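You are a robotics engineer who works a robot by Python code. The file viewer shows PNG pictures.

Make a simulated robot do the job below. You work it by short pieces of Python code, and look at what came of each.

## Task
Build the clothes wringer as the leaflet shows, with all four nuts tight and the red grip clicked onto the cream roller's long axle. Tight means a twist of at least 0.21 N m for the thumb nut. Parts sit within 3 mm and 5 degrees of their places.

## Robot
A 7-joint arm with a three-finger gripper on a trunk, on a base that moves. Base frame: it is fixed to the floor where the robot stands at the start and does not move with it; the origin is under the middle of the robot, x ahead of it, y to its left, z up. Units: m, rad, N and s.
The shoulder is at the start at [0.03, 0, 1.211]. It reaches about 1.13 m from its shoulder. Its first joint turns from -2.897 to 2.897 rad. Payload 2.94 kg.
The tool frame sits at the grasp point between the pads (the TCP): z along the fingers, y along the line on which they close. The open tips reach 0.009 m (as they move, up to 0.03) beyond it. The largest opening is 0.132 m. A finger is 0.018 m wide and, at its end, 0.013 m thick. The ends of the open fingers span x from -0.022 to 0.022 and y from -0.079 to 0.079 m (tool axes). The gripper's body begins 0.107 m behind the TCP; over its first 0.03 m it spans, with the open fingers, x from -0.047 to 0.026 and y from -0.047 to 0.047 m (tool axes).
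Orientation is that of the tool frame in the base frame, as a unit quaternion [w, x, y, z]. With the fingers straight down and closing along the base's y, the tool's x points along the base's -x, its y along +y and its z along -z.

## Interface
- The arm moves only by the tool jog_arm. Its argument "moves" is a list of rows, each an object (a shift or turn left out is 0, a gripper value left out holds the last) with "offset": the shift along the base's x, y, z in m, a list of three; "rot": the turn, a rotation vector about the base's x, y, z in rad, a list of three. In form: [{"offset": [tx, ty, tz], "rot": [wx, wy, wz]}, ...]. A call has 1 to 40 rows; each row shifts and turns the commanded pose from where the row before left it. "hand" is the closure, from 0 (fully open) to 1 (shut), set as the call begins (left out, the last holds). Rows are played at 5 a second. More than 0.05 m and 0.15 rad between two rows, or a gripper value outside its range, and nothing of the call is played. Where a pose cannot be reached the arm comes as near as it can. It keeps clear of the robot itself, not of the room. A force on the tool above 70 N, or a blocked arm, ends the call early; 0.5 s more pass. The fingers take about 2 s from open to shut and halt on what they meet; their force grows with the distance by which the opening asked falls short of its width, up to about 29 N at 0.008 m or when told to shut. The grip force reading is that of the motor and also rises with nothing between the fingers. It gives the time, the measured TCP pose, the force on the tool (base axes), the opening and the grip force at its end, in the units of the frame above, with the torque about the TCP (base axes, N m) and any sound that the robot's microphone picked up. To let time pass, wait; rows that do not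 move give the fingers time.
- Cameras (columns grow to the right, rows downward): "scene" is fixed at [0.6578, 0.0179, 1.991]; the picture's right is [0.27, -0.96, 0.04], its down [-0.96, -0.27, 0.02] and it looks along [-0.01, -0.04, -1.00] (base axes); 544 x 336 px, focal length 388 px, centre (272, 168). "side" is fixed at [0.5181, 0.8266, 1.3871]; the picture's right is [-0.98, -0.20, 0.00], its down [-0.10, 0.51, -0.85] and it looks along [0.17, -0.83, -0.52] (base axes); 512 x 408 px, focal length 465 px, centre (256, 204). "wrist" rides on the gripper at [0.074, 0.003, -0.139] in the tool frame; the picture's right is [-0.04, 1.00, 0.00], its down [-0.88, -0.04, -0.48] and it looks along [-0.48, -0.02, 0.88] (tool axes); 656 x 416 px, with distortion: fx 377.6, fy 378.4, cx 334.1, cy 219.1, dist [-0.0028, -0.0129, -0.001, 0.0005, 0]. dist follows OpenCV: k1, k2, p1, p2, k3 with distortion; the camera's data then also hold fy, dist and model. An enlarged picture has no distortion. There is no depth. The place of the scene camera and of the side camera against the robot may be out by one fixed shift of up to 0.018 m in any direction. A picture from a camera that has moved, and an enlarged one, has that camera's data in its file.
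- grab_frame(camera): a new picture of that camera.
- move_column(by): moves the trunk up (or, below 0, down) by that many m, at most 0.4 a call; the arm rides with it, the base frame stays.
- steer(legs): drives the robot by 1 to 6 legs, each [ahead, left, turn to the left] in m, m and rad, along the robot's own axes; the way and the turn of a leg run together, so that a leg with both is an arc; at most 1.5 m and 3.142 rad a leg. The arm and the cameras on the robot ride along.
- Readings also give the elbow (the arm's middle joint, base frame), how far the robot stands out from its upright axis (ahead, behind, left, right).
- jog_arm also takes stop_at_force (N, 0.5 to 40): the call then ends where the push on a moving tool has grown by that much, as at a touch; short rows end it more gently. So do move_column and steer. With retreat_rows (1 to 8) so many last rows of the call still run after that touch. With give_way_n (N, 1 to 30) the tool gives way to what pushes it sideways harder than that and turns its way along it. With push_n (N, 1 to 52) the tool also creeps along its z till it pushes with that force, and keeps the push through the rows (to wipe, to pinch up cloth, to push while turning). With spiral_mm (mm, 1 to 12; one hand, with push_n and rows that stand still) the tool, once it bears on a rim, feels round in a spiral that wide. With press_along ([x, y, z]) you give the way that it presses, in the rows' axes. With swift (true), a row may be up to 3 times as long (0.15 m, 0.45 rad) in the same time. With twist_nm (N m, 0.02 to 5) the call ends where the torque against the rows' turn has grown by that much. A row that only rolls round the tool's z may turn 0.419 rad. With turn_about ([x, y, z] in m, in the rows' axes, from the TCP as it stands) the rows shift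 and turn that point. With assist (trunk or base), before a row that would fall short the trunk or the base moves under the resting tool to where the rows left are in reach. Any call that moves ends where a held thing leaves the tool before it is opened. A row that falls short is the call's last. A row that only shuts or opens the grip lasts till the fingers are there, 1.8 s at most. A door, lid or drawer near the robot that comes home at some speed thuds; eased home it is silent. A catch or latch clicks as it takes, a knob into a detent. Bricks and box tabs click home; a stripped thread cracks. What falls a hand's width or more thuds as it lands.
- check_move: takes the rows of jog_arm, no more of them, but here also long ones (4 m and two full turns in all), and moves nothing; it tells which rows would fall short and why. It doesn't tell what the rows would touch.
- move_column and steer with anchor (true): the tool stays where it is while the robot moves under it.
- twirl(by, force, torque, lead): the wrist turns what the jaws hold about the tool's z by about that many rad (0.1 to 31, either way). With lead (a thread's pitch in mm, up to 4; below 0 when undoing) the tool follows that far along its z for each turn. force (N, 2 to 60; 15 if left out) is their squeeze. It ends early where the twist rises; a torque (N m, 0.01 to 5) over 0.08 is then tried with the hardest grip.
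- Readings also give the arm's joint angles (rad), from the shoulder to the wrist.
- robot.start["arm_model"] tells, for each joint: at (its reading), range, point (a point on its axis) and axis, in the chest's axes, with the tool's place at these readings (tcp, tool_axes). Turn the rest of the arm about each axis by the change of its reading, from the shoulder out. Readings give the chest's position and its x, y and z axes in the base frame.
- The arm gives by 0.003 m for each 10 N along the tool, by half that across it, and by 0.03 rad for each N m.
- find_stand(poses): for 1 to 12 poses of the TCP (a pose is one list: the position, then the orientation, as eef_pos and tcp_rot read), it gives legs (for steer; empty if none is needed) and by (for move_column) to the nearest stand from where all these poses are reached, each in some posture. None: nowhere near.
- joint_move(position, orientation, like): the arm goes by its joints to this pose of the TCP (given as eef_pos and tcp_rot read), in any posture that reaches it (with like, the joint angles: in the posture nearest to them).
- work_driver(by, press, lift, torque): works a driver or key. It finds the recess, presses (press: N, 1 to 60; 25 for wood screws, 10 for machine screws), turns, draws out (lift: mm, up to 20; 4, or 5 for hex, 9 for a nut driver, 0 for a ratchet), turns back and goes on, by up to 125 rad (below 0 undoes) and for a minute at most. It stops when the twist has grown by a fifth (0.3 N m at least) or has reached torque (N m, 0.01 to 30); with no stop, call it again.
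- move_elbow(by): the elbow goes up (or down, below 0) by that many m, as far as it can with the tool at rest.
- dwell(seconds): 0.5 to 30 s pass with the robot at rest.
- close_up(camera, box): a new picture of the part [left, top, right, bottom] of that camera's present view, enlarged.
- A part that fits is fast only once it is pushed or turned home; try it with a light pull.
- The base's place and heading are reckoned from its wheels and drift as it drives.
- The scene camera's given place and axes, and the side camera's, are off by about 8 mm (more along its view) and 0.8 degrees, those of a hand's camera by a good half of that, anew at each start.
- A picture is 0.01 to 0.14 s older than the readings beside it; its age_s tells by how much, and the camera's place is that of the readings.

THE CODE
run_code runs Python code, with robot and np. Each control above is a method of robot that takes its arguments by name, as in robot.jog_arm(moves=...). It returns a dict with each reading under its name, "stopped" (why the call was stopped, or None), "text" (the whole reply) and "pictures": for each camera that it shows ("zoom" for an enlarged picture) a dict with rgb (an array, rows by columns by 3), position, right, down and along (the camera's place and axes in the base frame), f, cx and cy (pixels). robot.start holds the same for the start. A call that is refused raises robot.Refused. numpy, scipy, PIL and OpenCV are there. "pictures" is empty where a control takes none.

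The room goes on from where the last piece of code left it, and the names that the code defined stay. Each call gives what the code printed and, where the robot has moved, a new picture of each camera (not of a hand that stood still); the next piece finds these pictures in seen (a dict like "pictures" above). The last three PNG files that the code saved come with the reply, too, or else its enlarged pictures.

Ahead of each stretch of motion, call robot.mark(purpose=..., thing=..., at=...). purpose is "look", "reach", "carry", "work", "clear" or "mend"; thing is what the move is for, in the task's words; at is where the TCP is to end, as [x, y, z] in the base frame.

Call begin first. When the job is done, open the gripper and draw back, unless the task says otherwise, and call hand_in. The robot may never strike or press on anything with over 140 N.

Request:
begin()

```text
The code runs in /workdir/runs/start0.
clock: 0.0
eef_pos: [0.4404, -0.2319, 1.0666]
tcp_rot: [-0.001, 0.0, 1.0, 0.0]
contact_force: [1.0, -0.2, -0.4]
moment: [0.0, 0.0, -0.03]
grip_width: 0.1321
grasp_force: 0.1
joint angles: [0.518, 0.038, 0.475, 1.871, 0.002, 0.756, -0.518]
elbow: [0.1627, -0.0757, 1.6069]
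trunk travel left (down, up): [-0.275, 0.265]
robot x, y, heading: [0.0034, -0.0009, -0.001]
stands out: [0.507, 0.27, 0.271, 0.321]
chest position: [0.004, 0.0002, 1.2098]
chest axes: [[1.0, 0.0, -0.0033], [0.0, 1.0, 0.0007], [0.0033, -0.0007, 1.0]]
at 0 s; pictures: scene, wrist, side
```

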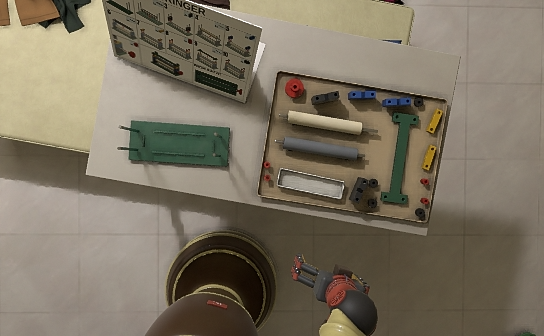

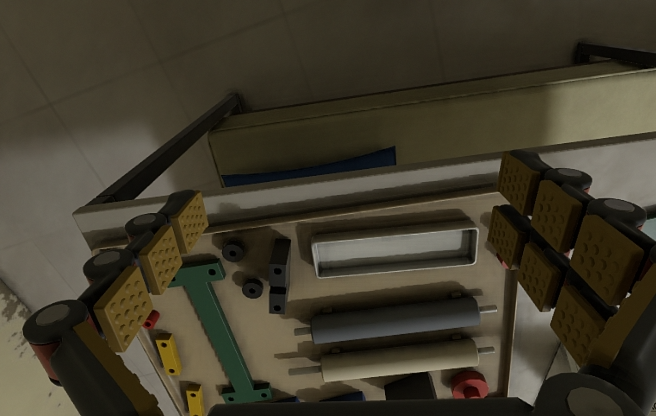

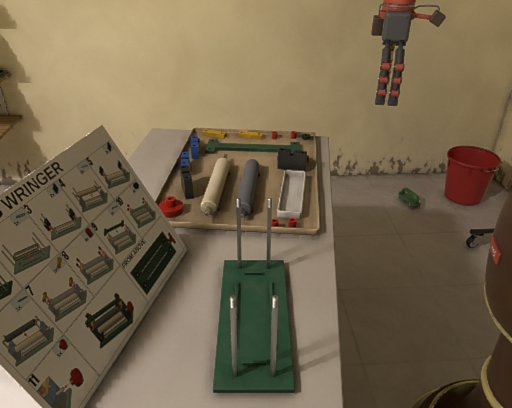

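```python
import numpy as np, cv2
from PIL import Image
print(robot.start.keys())
print(robot.start['arm_model'])
for k,v in robot.start['pictures'].items():
    print(k,{a:b for a,b in v.items() if a!='rgb'})
r=robot.close_up(camera='scene',box=[100,0,270,110])
print(r['text'])
r=robot.close_up(camera='side',box=[0,120,190,270])
r=robot.close_up(camera='side',box=[0,250,190,408])
print(r['pictures']['zoom']['rgb'].shape)
```

```text
dict_keys(['stopped', 'text', 'clock', 'eef_pos', 'tcp_rot', 'contact_force', 'moment', 'grip_width', 'grasp_force', 'joint angles', 'elbow', 'trunk travel left (down, up)', 'robot x, y, heading', 'stands out', 'chest position', 'chest axes', 'pictures', 'arm_model'])
{'at': [0.51749, 0.03752, 0.47473, 1.87134, 0.00157, 0.75608, -0.51871], 'range': [[-2.86234, 2.86234], [-1.46608, 2.05949], [-0.45379, 1.65806], [0.03491, 2.56563], [-2.86234, 2.86234], [-2.00713, 2.00713], [-3.00197, 3.00197]], 'point': [[0.0266, 0.0007, -0.1768], [0.026, 0.0008, 0.0012], [0.0325, -0.0032, 0.2246], [0.1587, -0.0752, 0.3996], [0.2641, -0.1351, 0.3327], [0.4325, -0.2308, 0.1294], [0.4329, -0.2308, 0.0594]], 'axis': [[0.0033, -0.0007, -1.0], [0.4947, 0.8691, 0.0011], [0.4947, 0.8691, 0.0011], [0.4947, 0.8691, 0.0011], [0.5999, -0.3406, -0.724], [0.4957, 0.8685, 0.0021], [0.0056, -0.0007, -1.0]], 'slides': [False, False, False, False, False, False, False], 'tcp': [0.434, -0.2309, -0.1386], 'tool_axes': [[-1.0, 0.0, -0.0056], [0.0, 1.0, -0.0007], [0.0056, -0.0007, -1.0]]}
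scene {'position': array([0.6578, 0.0179, 1.991 ]), 'right': array([ 0.2713, -0.9618,  0.0354]), 'down': array([-0.9624, -0.2706,  0.0234]), 'along': array([-0.013 , -0.0405, -0.9991]), 'f': 388.3, 'cx': 272.0, 'cy': 168.0, 'age_s': 0.044}
wrist {'position': array([ 0.3682, -0.2304,  1.2061]), 'right': array([ 4.52e-02,  9.99e-01, -8.00e-04]), 'down': array([ 0.8794, -0.0395,  0.4745]), 'along': array([ 0.4739, -0.0221, -0.8802]), 'f': 377.6, 'cx': 334.1, 'cy': 219.1, 'fy': 378.4, 'dist': array([-0.0028, -0.0129, -0.001 ,  0.0005,  0.    ]), 'model': 'radial', 'age_s': 0.051}
side {'position': array([0.5181, 0.8266, 1.3871]), 'right': array([-0.9801, -0.1983,  0.    ]), 'down': array([-0.104 ,  0.5141, -0.8514]), 'along': array([ 0.1689, -0.8345, -0.5245]), 'f': 465.0, 'cx': 256.0, 'cy': 204.0, 'age_s': 0.045}
3.05 times; it has an f, cx and cy of its own
(408, 512, 3)
at 0 s; pictures: 002_zoom.png, 003_zoom.png, 004_zoom.png
```

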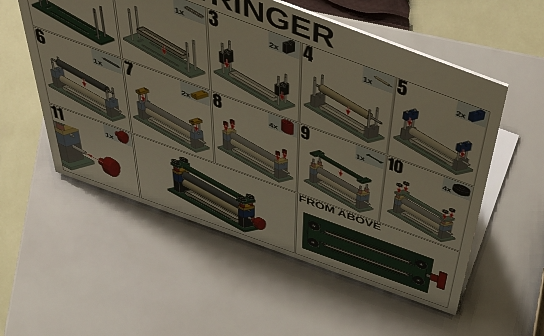

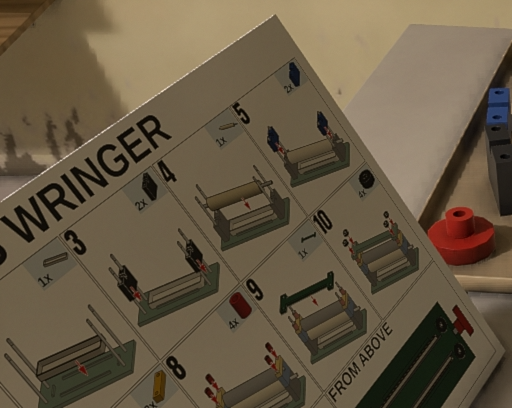

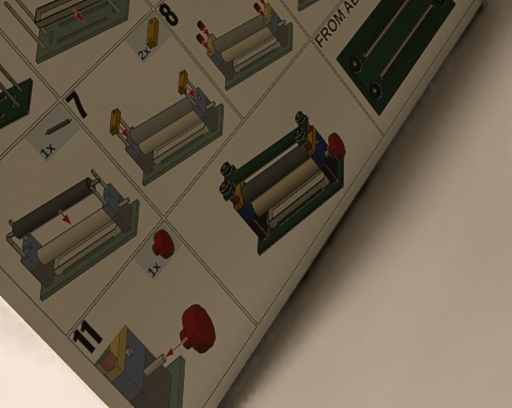

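```python
def zoom(cam,box):
    r=robot.close_up(camera=cam,box=[int(b) for b in box]); return r['pictures']['zoom']
def save(name,arr,scale=1,gamma=None):
    a=np.asarray(arr)
    if gamma: a=(255*(a/255.)**gamma).astype(np.uint8)
    im=Image.fromarray(a)
    if scale!=1: im=im.resize((int(im.width*scale),int(im.height*scale)),Image.LANCZOS)
    im.save(name)
def mosaic(cam,box,S=6):
    base=robot.grab_frame(camera=cam)['pictures'][cam]
    H,W=base['rgb'].shape[:2]
    tw,th=W//S,H//S
    x0,y0,x1,y1=box
    out=np.zeros((int((y1-y0)*S),int((x1-x0)*S),3),np.float32); wt=np.zeros(out.shape[:2],np.float32)
    f=base['f']*S; cx=(base['cx']-x0)*S; cy=(base['cy']-y0)*S
    K=np.array([[f,0,cx],[0,f,cy],[0,0,1]])
    R0=np.array([base['right'],base['down'],base['along']])
    for y in range(y0,y1,th-4):
        for x in range(x0,x1,tw-4):
            xx=min(x,W-tw);yy=min(y,H-th)
            z=zoom(cam,[xx,yy,xx+tw,yy+th])
            Kz=np.array([[z['f'],0,z['cx']],[0,z['f'],z['cy']],[0,0,1]])
            Rz=np.array([z['right'],z['down'],z['along']])
            Hm=K@R0@np.linalg.inv(Rz)@np.linalg.inv(Kz)
            out+=cv2.warpPerspective(z['rgb'].astype(np.float32),Hm,(out.shape[1],out.shape[0]))
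            wt+=cv2.warpPerspective(np.ones(z['rgb'].shape[:2],np.float32),Hm,(out.shape[1],out.shape[0]))
    rgb=(out/np.maximum(wt,1e-3)[...,None]).clip(0,255).astype(np.uint8)
    return dict(rgb=rgb,position=base['position'],right=base['right'],down=base['down'],along=base['along'],f=f,cx=cx,cy=cy)
z=zoom('side',[0,120,85,188]); print({a:b for a,b in z.items() if a!='rgb'})
ml=mosaic('side',[0,120,192,408])
save('leaf_side.png',ml['rgb'],gamma=0.7)
ms=mosaic('scene',[100,0,270,110])
save('leaf_scene.png',ms['rgb'],gamma=0.7)
```

```text
{'position': array([0.5181, 0.8266, 1.3871]), 'right': array([-0.9801, -0.1983,  0.    ]), 'down': array([-0.104 ,  0.5141, -0.8514]), 'along': array([ 0.1689, -0.8345, -0.5245]), 'f': 2790.3, 'cx': 1536.0, 'cy': 504.0, 'age_s': 0.045}
at 0 s; pictures: leaf_side.png, leaf_scene.png
```

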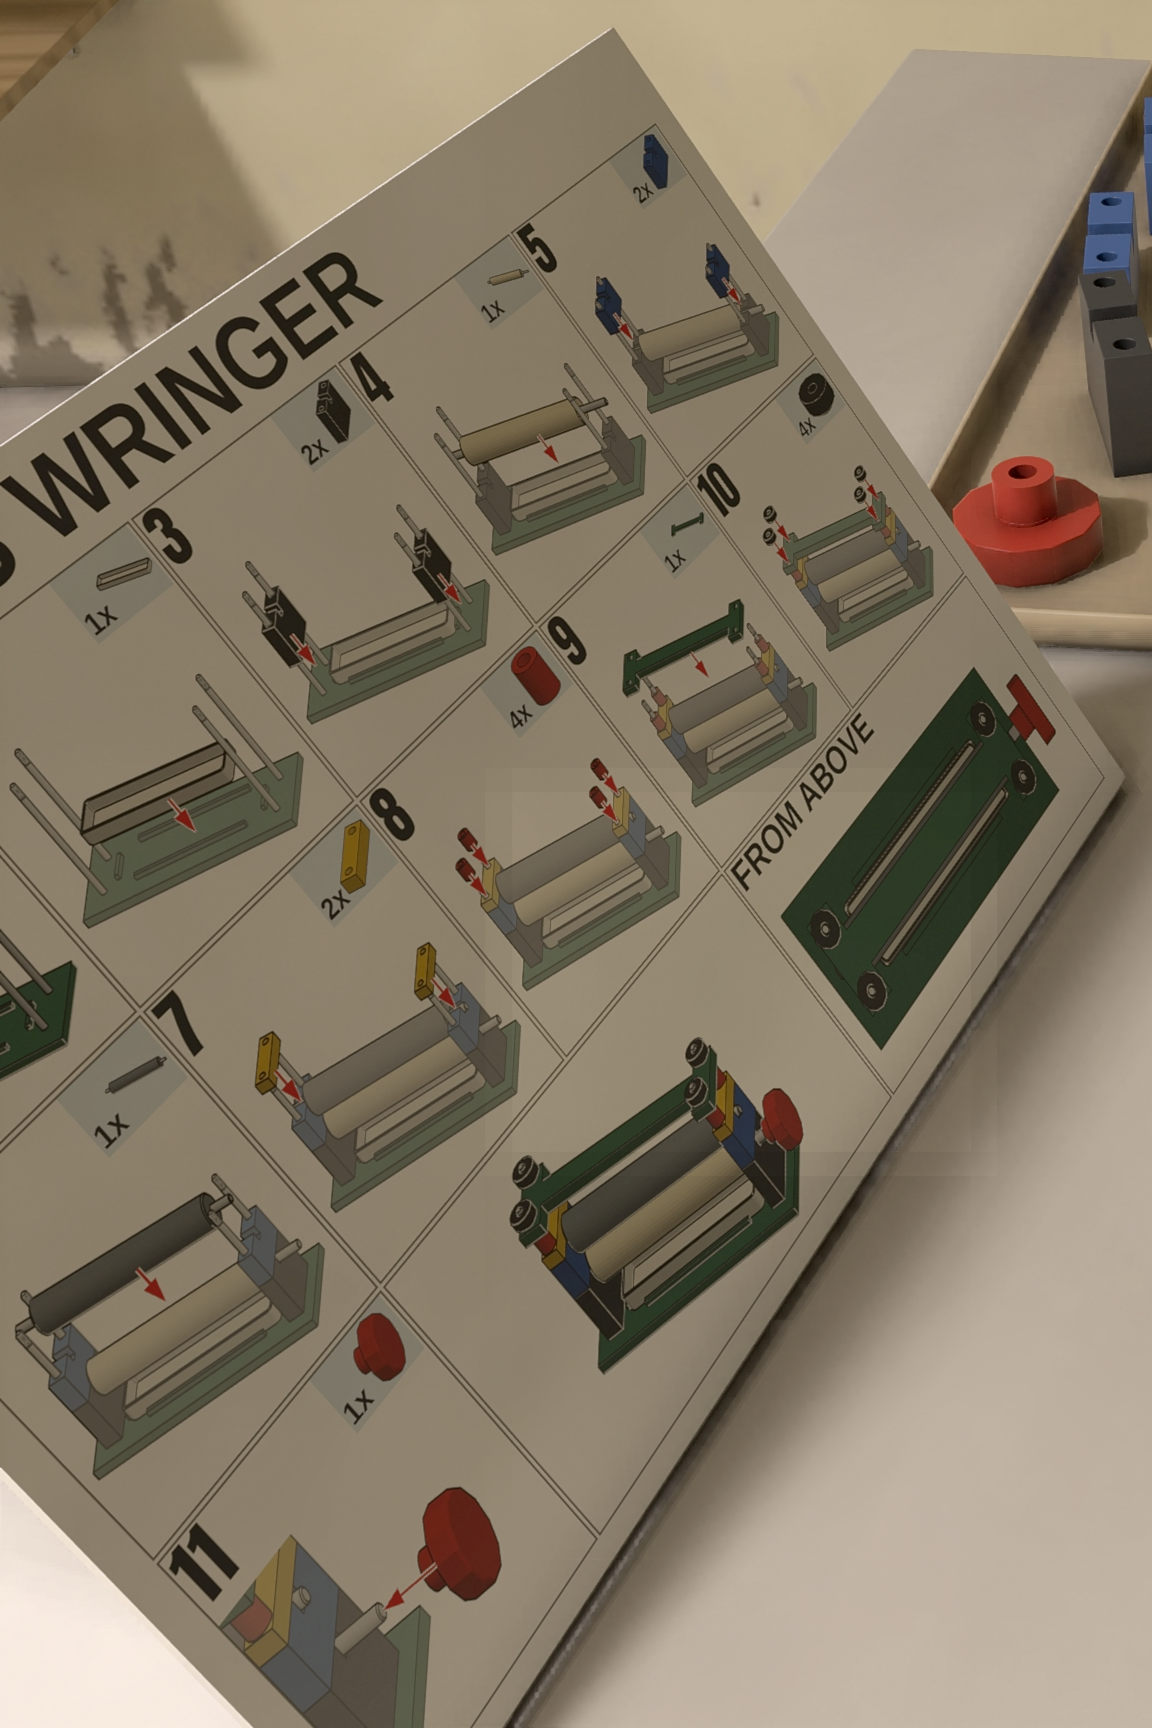

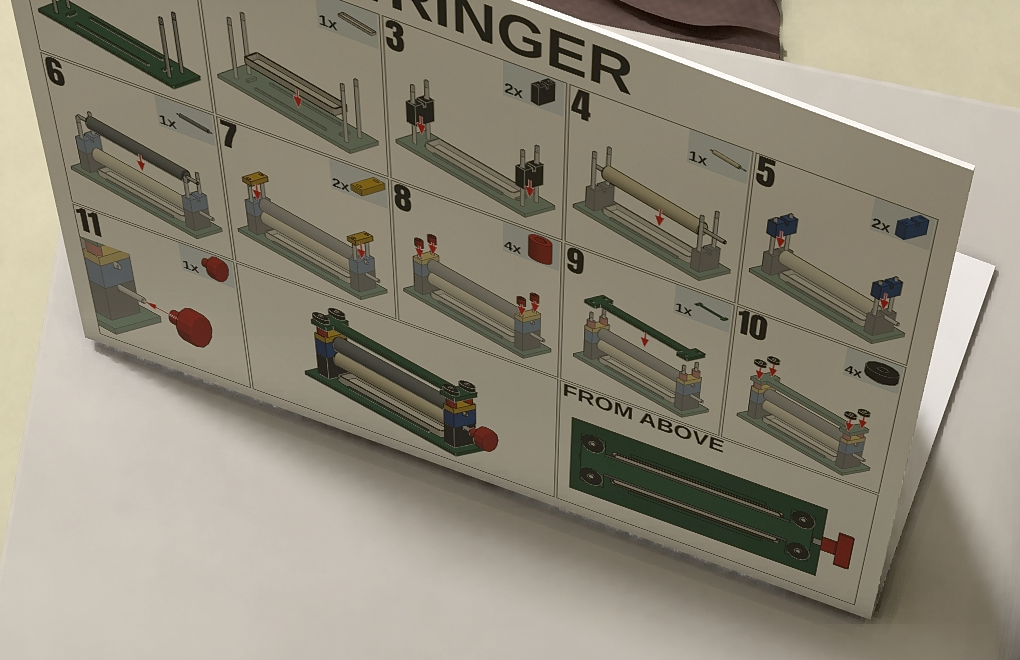

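```python
mt=mosaic('scene',[250,60,460,235])
save('tray_scene.png',mt['rgb'],gamma=0.8)
mb=mosaic('scene',[105,105,245,185])
save('base_scene.png',mb['rgb'],gamma=0.8)
mts=mosaic('side',[150,115,330,240])
save('tray_side.png',mts['rgb'],gamma=0.8)
```

```text
at 0 s; pictures: tray_scene.png, base_scene.png, tray_side.png
```

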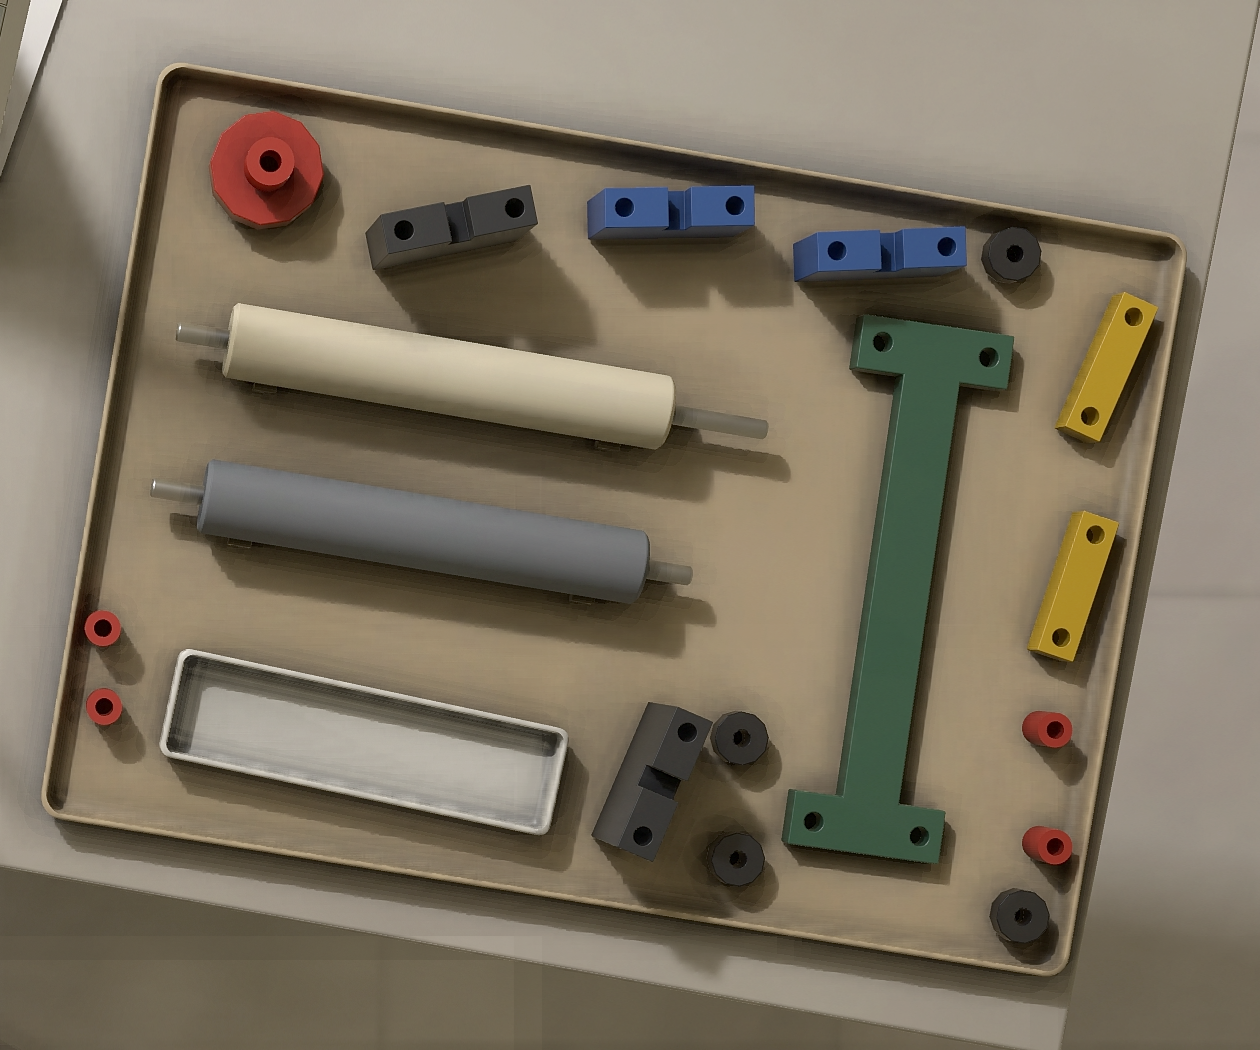

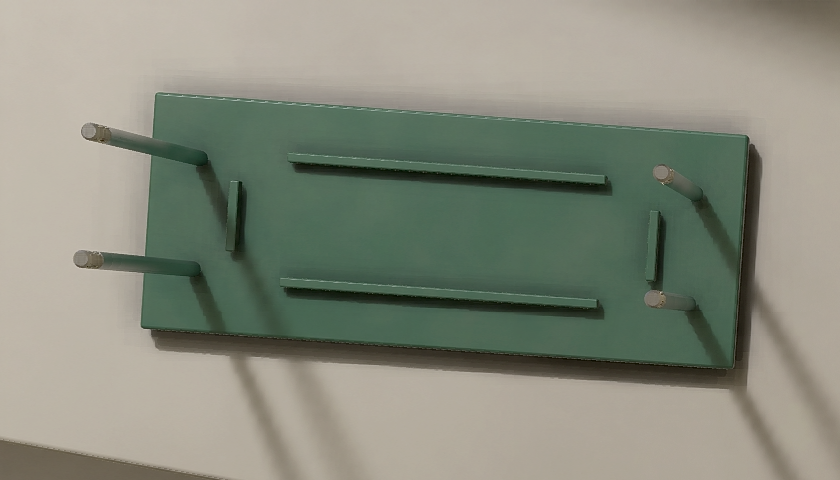

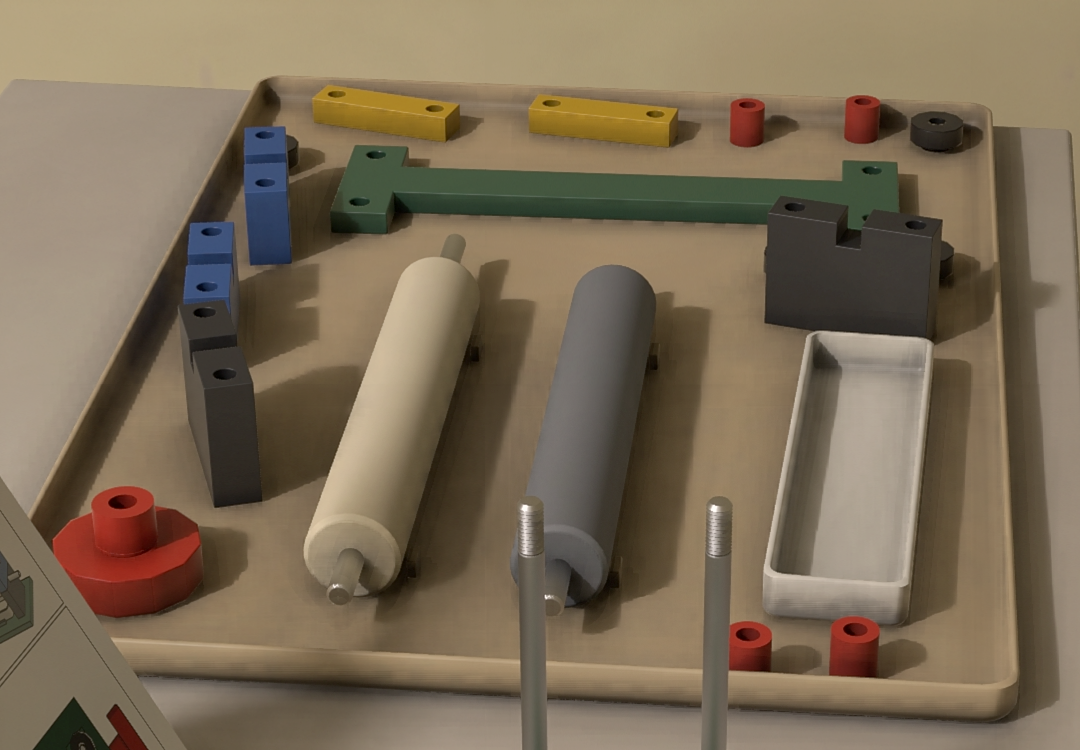

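```python
mbs=mosaic('side',[200,190,310,400])
save('base_side.png',mbs['rgb'],gamma=0.8)
mw=mosaic('wrist',[130,200,540,416],S=3)
save('tray_wrist.png',mw['rgb'],gamma=0.7)
print({a:b for a,b in mw.items() if a!='rgb'})
# rectify leaflet from side
src=np.float32([[655,124],[1104,776],[597,1534],[135,518]])
dst=np.float32([[1500,50],[1500,1130],[1500-4*380,1130],[1500-3*380,50]])
Hm=cv2.getPerspectiveTransform(src,dst)
T=np.array([[1,0,350],[0,1,0],[0,0,1]])
save('leaf_rect.png',cv2.warpPerspective(ml['rgb'],T@Hm,(1900,1180),flags=cv2.INTER_CUBIC),gamma=0.6)
```

```text
{'position': array([ 0.3682, -0.2304,  1.2061]), 'right': array([ 4.52e-02,  9.99e-01, -8.00e-04]), 'down': array([ 0.8794, -0.0395,  0.4745]), 'along': array([ 0.4739, -0.0221, -0.8802]), 'f': 1132.8000000000002, 'cx': 612.3000000000001, 'cy': 57.29999999999998}
at 0 s; pictures: base_side.png, tray_wrist.png, leaf_rect.png
```

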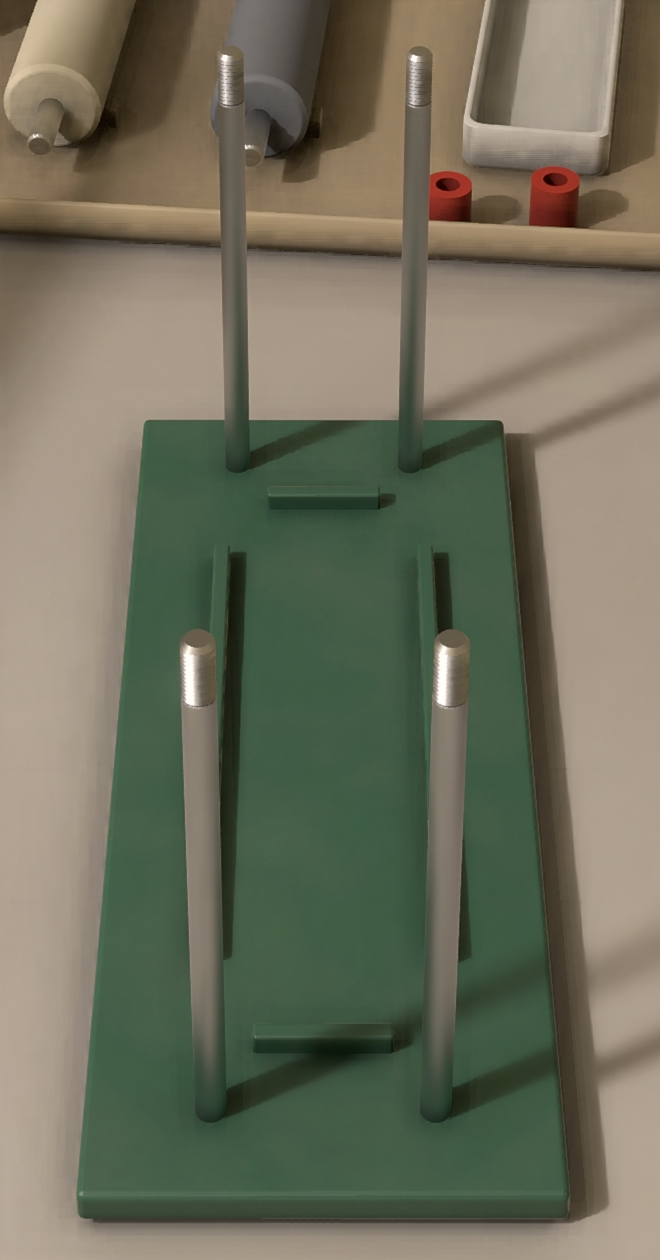

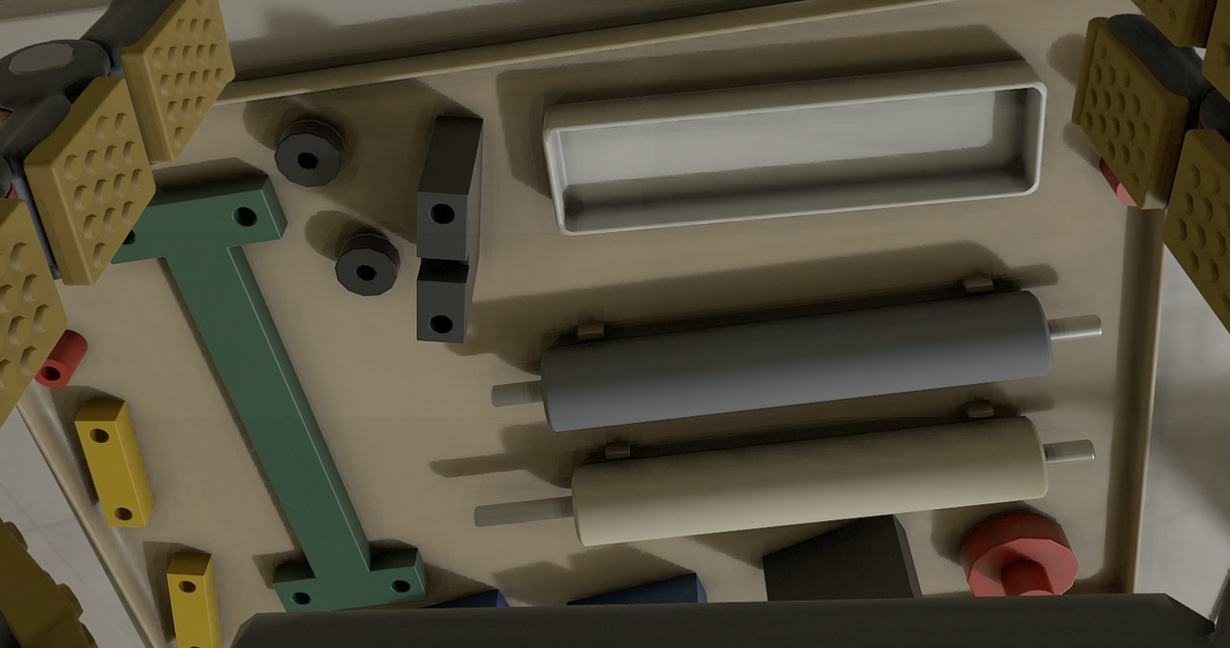

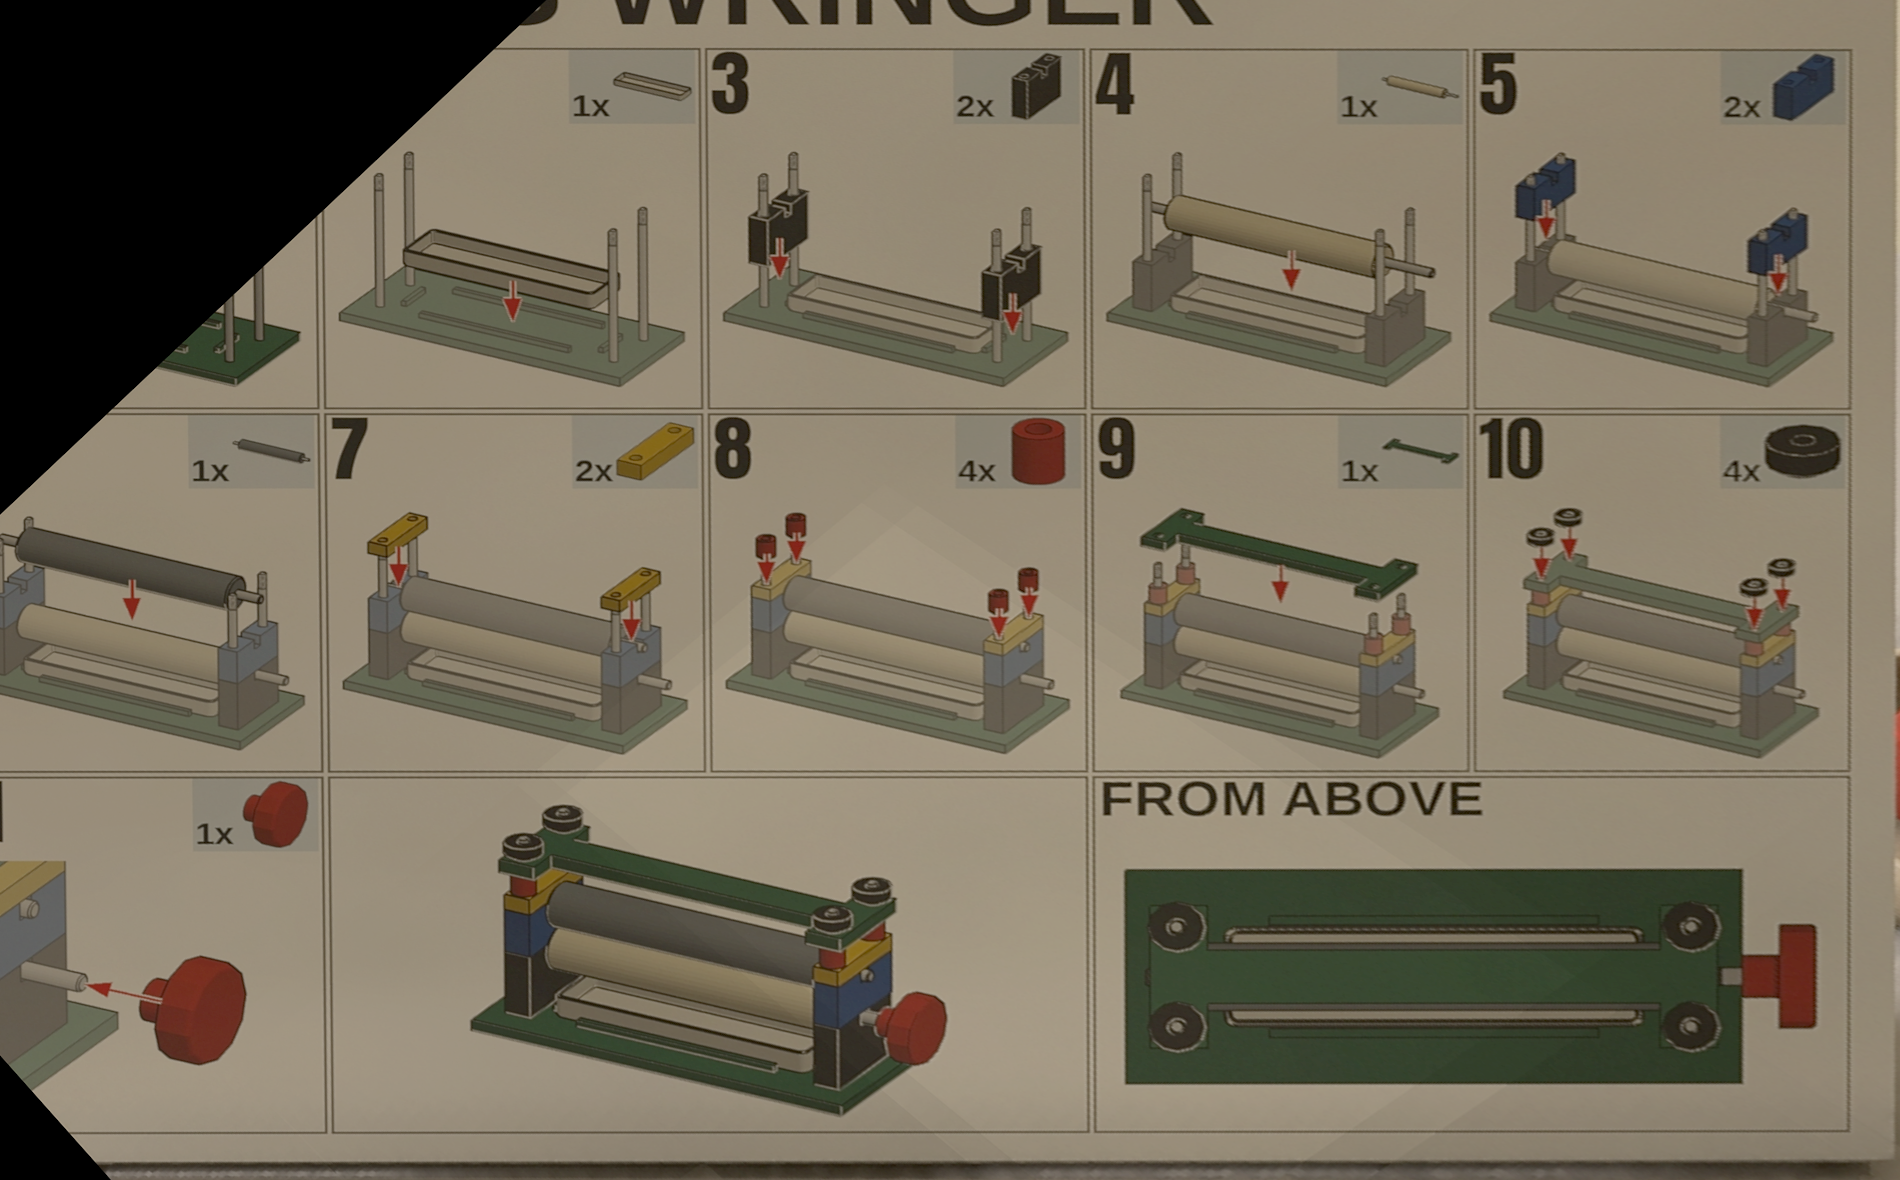

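```python
from scipy.spatial.transform import Rotation as Rot
from scipy.optimize import least_squares
np.set_printoptions(precision=4,suppress=True,linewidth=150)
def camR(c):
    R=np.array([c['right'],c['down'],c['along']],float)
    u,s,vt=np.linalg.svd(R); return u@vt
def ray(c,uv):
    d=np.array([(uv[0]-c['cx'])/c['f'],(uv[1]-c['cy'])/c.get('fy',c['f']),1.])@camR(c)
    return np.array(c['position'],float),d/np.linalg.norm(d)
def tri(rays):
    A=np.zeros((3,3));b=np.zeros(3)
    for o,d in rays:
        M=np.eye(3)-np.outer(d,d);A+=M;b+=M@o
    p=np.linalg.solve(A,b)
    return p,[np.linalg.norm(np.cross(p-o,d)) for o,d in rays]
obs={
'grip':[(mt,(270,161)),(mts,(123,501))],
'kA1':[(mt,(403,230)),(mts,(225,374))],'kA2':[(mt,(514,208)),(mts,(204,313))],
'bA1':[(mt,(624,207)),(mts,(207,287))],'bA2':[(mt,(735,205)),(mts,(211,232))],
'bB1':[(mt,(837,250)),(mts,(265,183))],'bB2':[(mt,(946,246)),(mts,(264,135))],
'yA1':[(mt,(1133,316)),(mts,(336,94))],'yA2':[(mt,(1090,415)),(mts,(435,109)),(mw,(187,587))],
'yB1':[(mt,(1095,534)),(mts,(551,103)),(mw,(123,514))],'yB2':[(mt,(1061,637)),(mts,(655,114)),(mw,(100,435))],
's3':[(mt,(1055,730)),(mts,(747,104)),(mw,(52,374))],'s4':[(mt,(1055,846)),(mts,(862,101))],
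'n4':[(mt,(1023,916)),(mts,(937,121))],
't1':[(mt,(882,342)),(mts,(358,202)),(mw,(401,586))],'t2':[(mt,(989,357)),(mts,(376,155)),(mw,(302,598))],
't3':[(mt,(813,821)),(mw,(245,216))],'t4':[(mt,(919,836)),(mts,(871,170))],
'kB1':[(mt,(687,732)),(mts,(795,207)),(mw,(441,324))],'kB2':[(mt,(642,835)),(mts,(915,225)),(mw,(442,213))],
'n1':[(mt,(741,738)),(mw,(366,272))],'n2':[(mt,(738,859)),(mw,(307,160))],
's1':[(mt,(103,628)),(mts,(749,632))],'s2':[(mt,(104,707)),(mts,(855,628))],
'pLF':[(mb,(89,131)),(mbs,(198,638))],'pLN':[(mb,(81,259)),(mbs,(452,638))],
'pRF':[(mb,(661,172)),(mbs,(230,52))],'pRN':[(mb,(652,298)),(mbs,(420,52))],
'cLF':[(mb,(156,93)),(mbs,(79,1192))],'cLN':[(mb,(141,326)),(mbs,(569,1192))],
'cRF':[(mb,(749,135)),(mbs,(145,421))],'cRN':[(mb,(734,367)),(mbs,(503,421))],
}
for k,o in obs.items():
    p,e=tri([ray(c,uv) for c,uv in o]); print(k,p,np.array(e)*1000)
g1=mosaic('side',[350,0,460,120]); save('g_side.png',g1['rgb'],gamma=0.8)
g2=mosaic('scene',[280,240,400,336]); save('g_scene.png',g2['rgb'],gamma=0.8)
g3=mosaic('wrist',[0,100,656,416],S=2); save('g_wrist.png',g3['rgb'],gamma=0.7)
```

```text
grip [ 0.8918 -0.0293  0.8395] [0.7813 0.7813]
kA1 [ 0.8735 -0.0999  0.8591] [1.0081 1.0081]
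kA2 [ 0.899  -0.1492  0.859 ] [0.8327 0.8327]
bA1 [ 0.9181 -0.2042  0.8421] [0.979 0.979]
bA2 [ 0.9344 -0.2572  0.8422] [1.0055 1.0055]
bB1 [ 0.9269 -0.3126  0.8423] [1.1892 1.1892]
bB2 [ 0.944  -0.3645  0.843 ] [1.0343 1.0343]
yA1 [ 0.9424 -0.4752  0.819 ] [1.1683 1.1683]
yA2 [ 0.8885 -0.475   0.8133] [5.0399 1.7547 4.0407]
yB1 [ 0.8308 -0.4942  0.8138] [4.7973 1.4491 4.0289]
yB2 [ 0.7752 -0.4915  0.8139] [4.4275 1.0876 3.6852]
s3 [ 0.7282 -0.4984  0.821 ] [4.0175 0.6637 3.5   ]
s4 [ 0.6714 -0.5104  0.823 ] [1.5231 1.5231]
n4 [ 0.6323 -0.5075  0.8165] [1.759 1.759]
t1 [ 0.8964 -0.3625  0.8104] [5.3731 2.0614 4.6246]
t2 [ 0.9035 -0.4172  0.8109] [4.9568 1.9747 4.0807]
t3 [ 0.6511 -0.3961  0.8101] [4.9712 4.9712]
t4 [ 0.6577 -0.4446  0.8146] [1.3278 1.3278]
kB1 [ 0.6761 -0.3087  0.8543] [5.703  1.2042 5.1169]
kB2 [ 0.6213 -0.3016  0.854 ] [5.9444 1.242  5.5001]
n1 [ 0.6826 -0.3484  0.8108] [5.2361 5.2361]
n2 [ 0.6222 -0.3637  0.8122] [5.2151 5.2151]
s1 [ 0.6471 -0.0129  0.8224] [1.2272 1.2272]
s2 [ 0.6094 -0.0241  0.8219] [0.9284 0.9284]
pLF [0.6391 0.3867 0.9647] [1.2511 1.2511]
pLN [0.5847 0.3756 0.9645] [1.1731 1.1731]
pRF [0.6894 0.1442 0.9653] [1.4461 1.4461]
pRN [0.635  0.1333 0.9652] [1.7306 1.7306]
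cLF [0.6646 0.4162 0.8085] [0.4431 0.4431]
cLN [0.5497 0.3927 0.8083] [0.9492 0.9492]
cRF [0.7252 0.1262 0.808 ] [0.8398 0.8398]
cRN [0.6097 0.102  0.8073] [1.3701 1.3701]
at 0 s; pictures: g_side.png, g_scene.png, g_wrist.png
```

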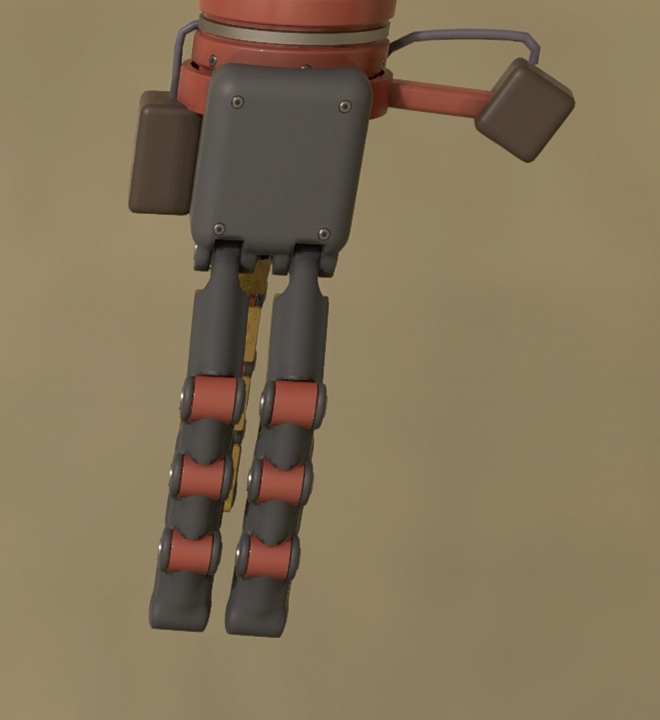

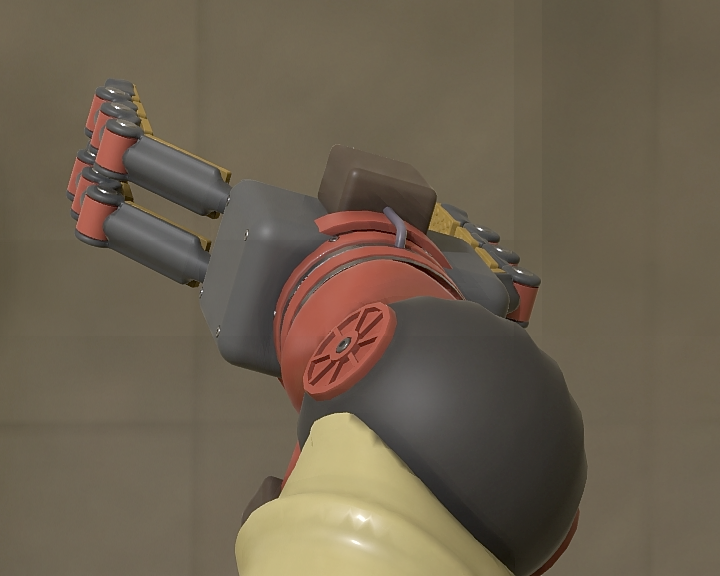

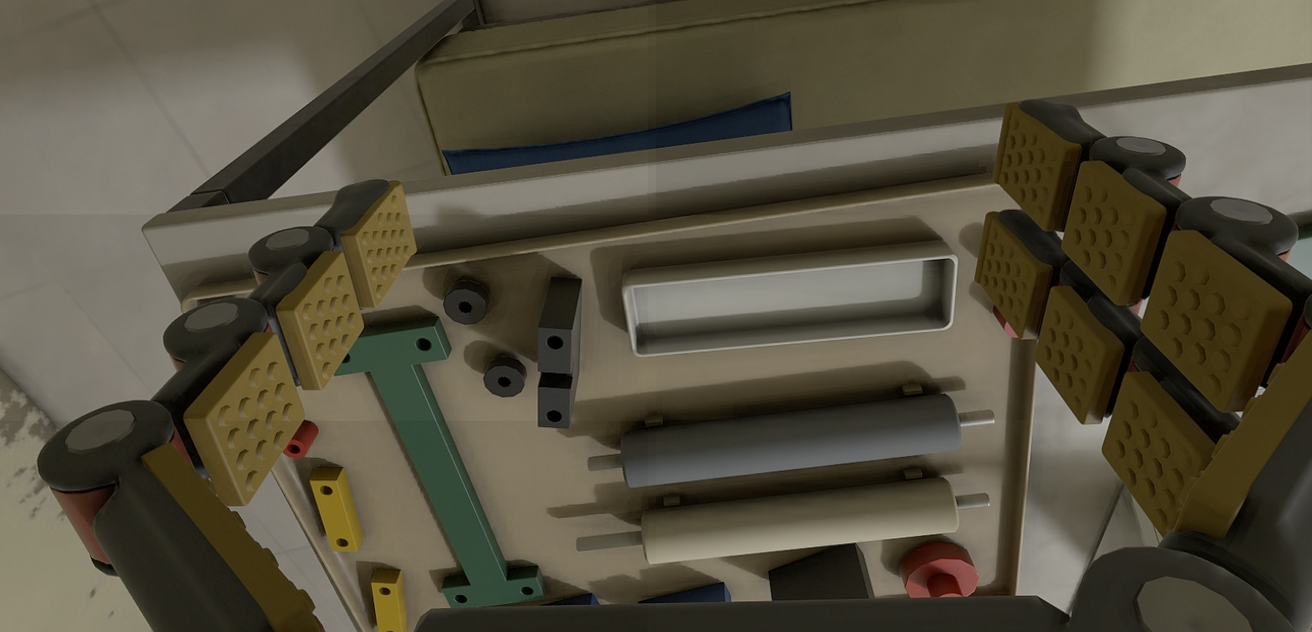

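```python
for k in ['eef_pos','tcp_rot','joint angles','chest position','chest axes','robot x, y, heading']: print(k,repr(robot.start[k]))
import inspect
print([m for m in dir(robot) if not m.startswith('_')])
def q2R(q): return Rot.from_quat([q[1],q[2],q[3],q[0]]).as_matrix()
def R2q(R):
    q=Rot.from_matrix(R).as_quat(); return [float(q[3]),float(q[0]),float(q[1]),float(q[2])]
R0=q2R(robot.start['tcp_rot']); w=robot.start['pictures']['wrist']
print(R0.T@(w['position']-np.array(robot.start['eef_pos']))); print(camR(w)@R0)
Rdown=np.diag([-1.,1,-1])
def Rz(a): return Rot.from_rotvec([0,0,a]).as_matrix()
def Ryaw(deg): return Rz(np.radians(deg))@Rdown
poses=[[0.94,-0.475,0.84]+R2q(Ryaw(0)),[0.94,-0.475,0.95]+R2q(Ryaw(0)),[0.585,0.376,1.03]+R2q(Ryaw(0)),[0.64,0.387,0.88]+R2q(Ryaw(0)),[0.61,-0.02,0.83]+R2q(Ryaw(0))]
r=robot.find_stand(poses=poses); print(r['text'])
full=mosaic('scene',[60,140,480,336],S=2); save('full.png',full['rgb'],scale=1.5,gamma=0.7)
fs=mosaic('side',[256,100,512,408],S=3); save('fulls.png',fs['rgb'],gamma=0.7)
```

```text
eef_pos [0.4404, -0.2319, 1.0666]
tcp_rot [-0.001, 0.0, 1.0, 0.0]
joint angles [0.518, 0.038, 0.475, 1.871, 0.002, 0.756, -0.518]
chest position [0.004, 0.0002, 1.2098]
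chest axes [[1.0, 0.0, -0.0033], [0.0, 1.0, 0.0007], [0.0033, -0.0007, 1.0]]
robot x, y, heading [0.0034, -0.0009, -0.001]
['Refused', 'start']
[ 0.0725  0.0015 -0.1394]
[[-0.0452  0.999   0.0007]
 [-0.8784 -0.0395 -0.4762]
 [-0.4757 -0.0221  0.8793]]
legs: [[0.225, -0.225, 0.0]]
by: 0.0
at 0 s; pictures: scene, wrist, side, full.png, fulls.png
```

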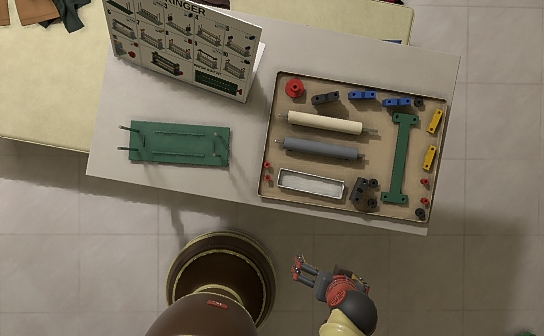

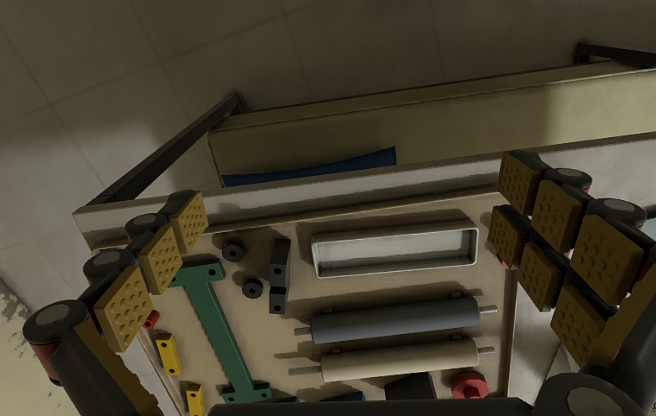

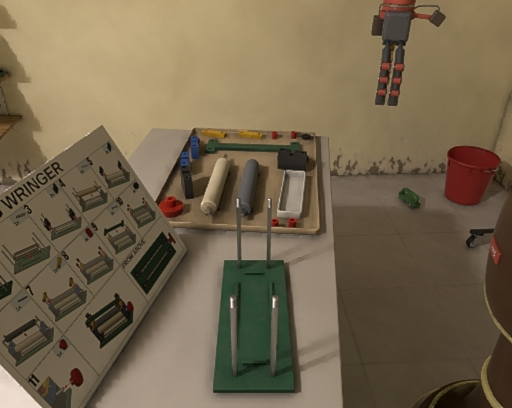

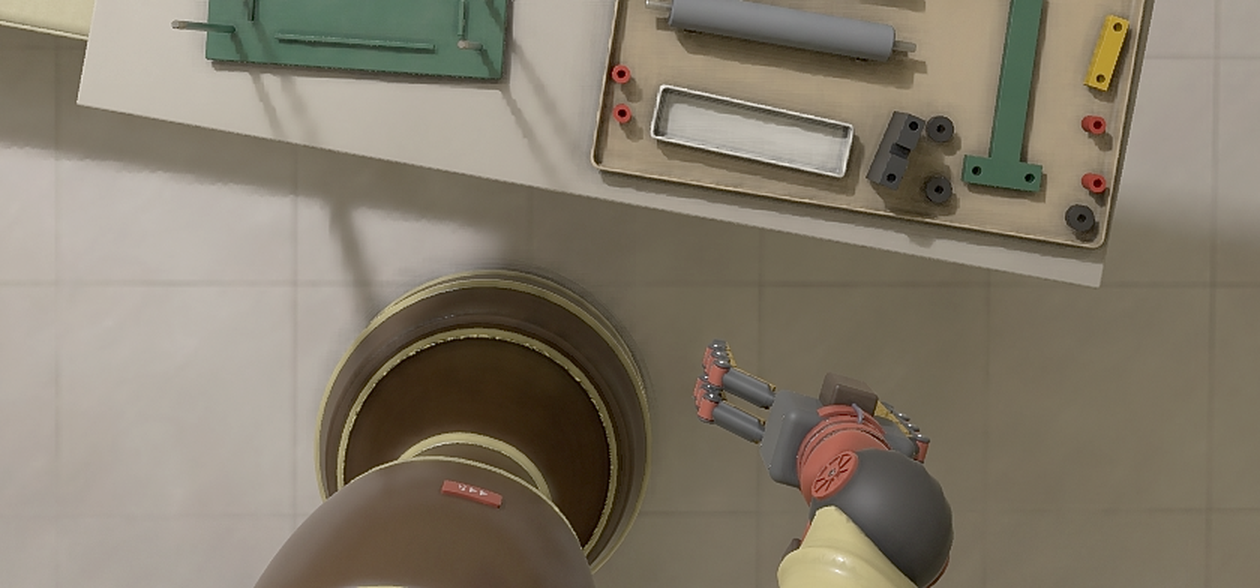

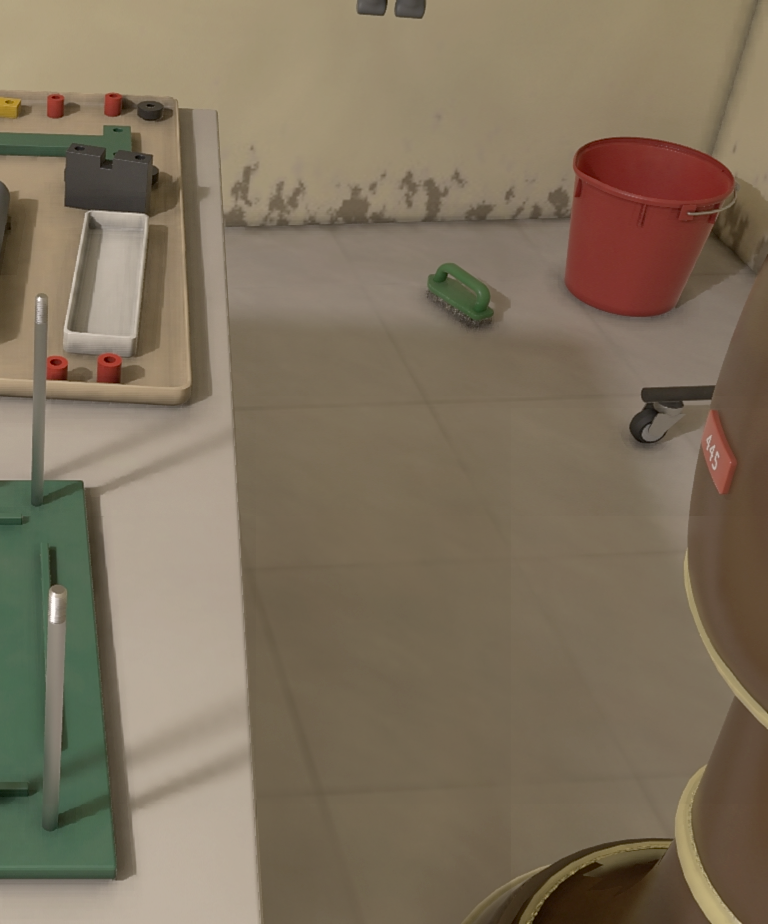

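```python
def onz(c,uv,z):
    o,d=ray(c,uv); return o+d*(z-o[2])/d[2]
for uv in [(183,649),(568,730),(547,835),(160,752)]: print(onz(mt,uv,0.823))
print(onz(full,(52,69),0.797),onz(full,(733,191),0.797))
robot.mark(purpose='reach',thing='drip tray',at=[0.63,-0.15,0.84])
r=robot.steer(legs=[[0.22,-0.12,0.0]]); print(r['text'])
```

```text
[ 0.6491 -0.0542  0.823 ]
[ 0.6624 -0.253   0.823 ]
[ 0.6084 -0.2573  0.823 ]
[ 0.5961 -0.0571  0.823 ]
[0.4708 0.5066 0.797 ] [ 0.5698 -0.5544  0.797 ]
clock: 2.7
eef_pos: [0.6558, -0.3572, 1.0674]
tcp_rot: [-0.002, 0.003, 1.0, 0.0]
contact_force: [0.8, 0.1, 0.1]
moment: [-0.03, 0.04, -0.01]
grip_width: 0.1321
grasp_force: 0.0
joint angles: [0.517, 0.04, 0.475, 1.869, 0.002, 0.757, -0.518]
elbow: [0.3806, -0.2016, 1.6119]
trunk travel left (down, up): [-0.275, 0.265]
robot x, y, heading: [0.2145, -0.1222, -0.007]
stands out: [0.508, 0.295, 0.271, 0.321]
chest position: [0.2191, -0.1216, 1.2103]
chest axes: [[1.0, -0.0063, -0.0037], [0.0063, 1.0, 0.0009], [0.0037, -0.0009, 1.0]]
at 3 s; pictures: scene, wrist, side
```

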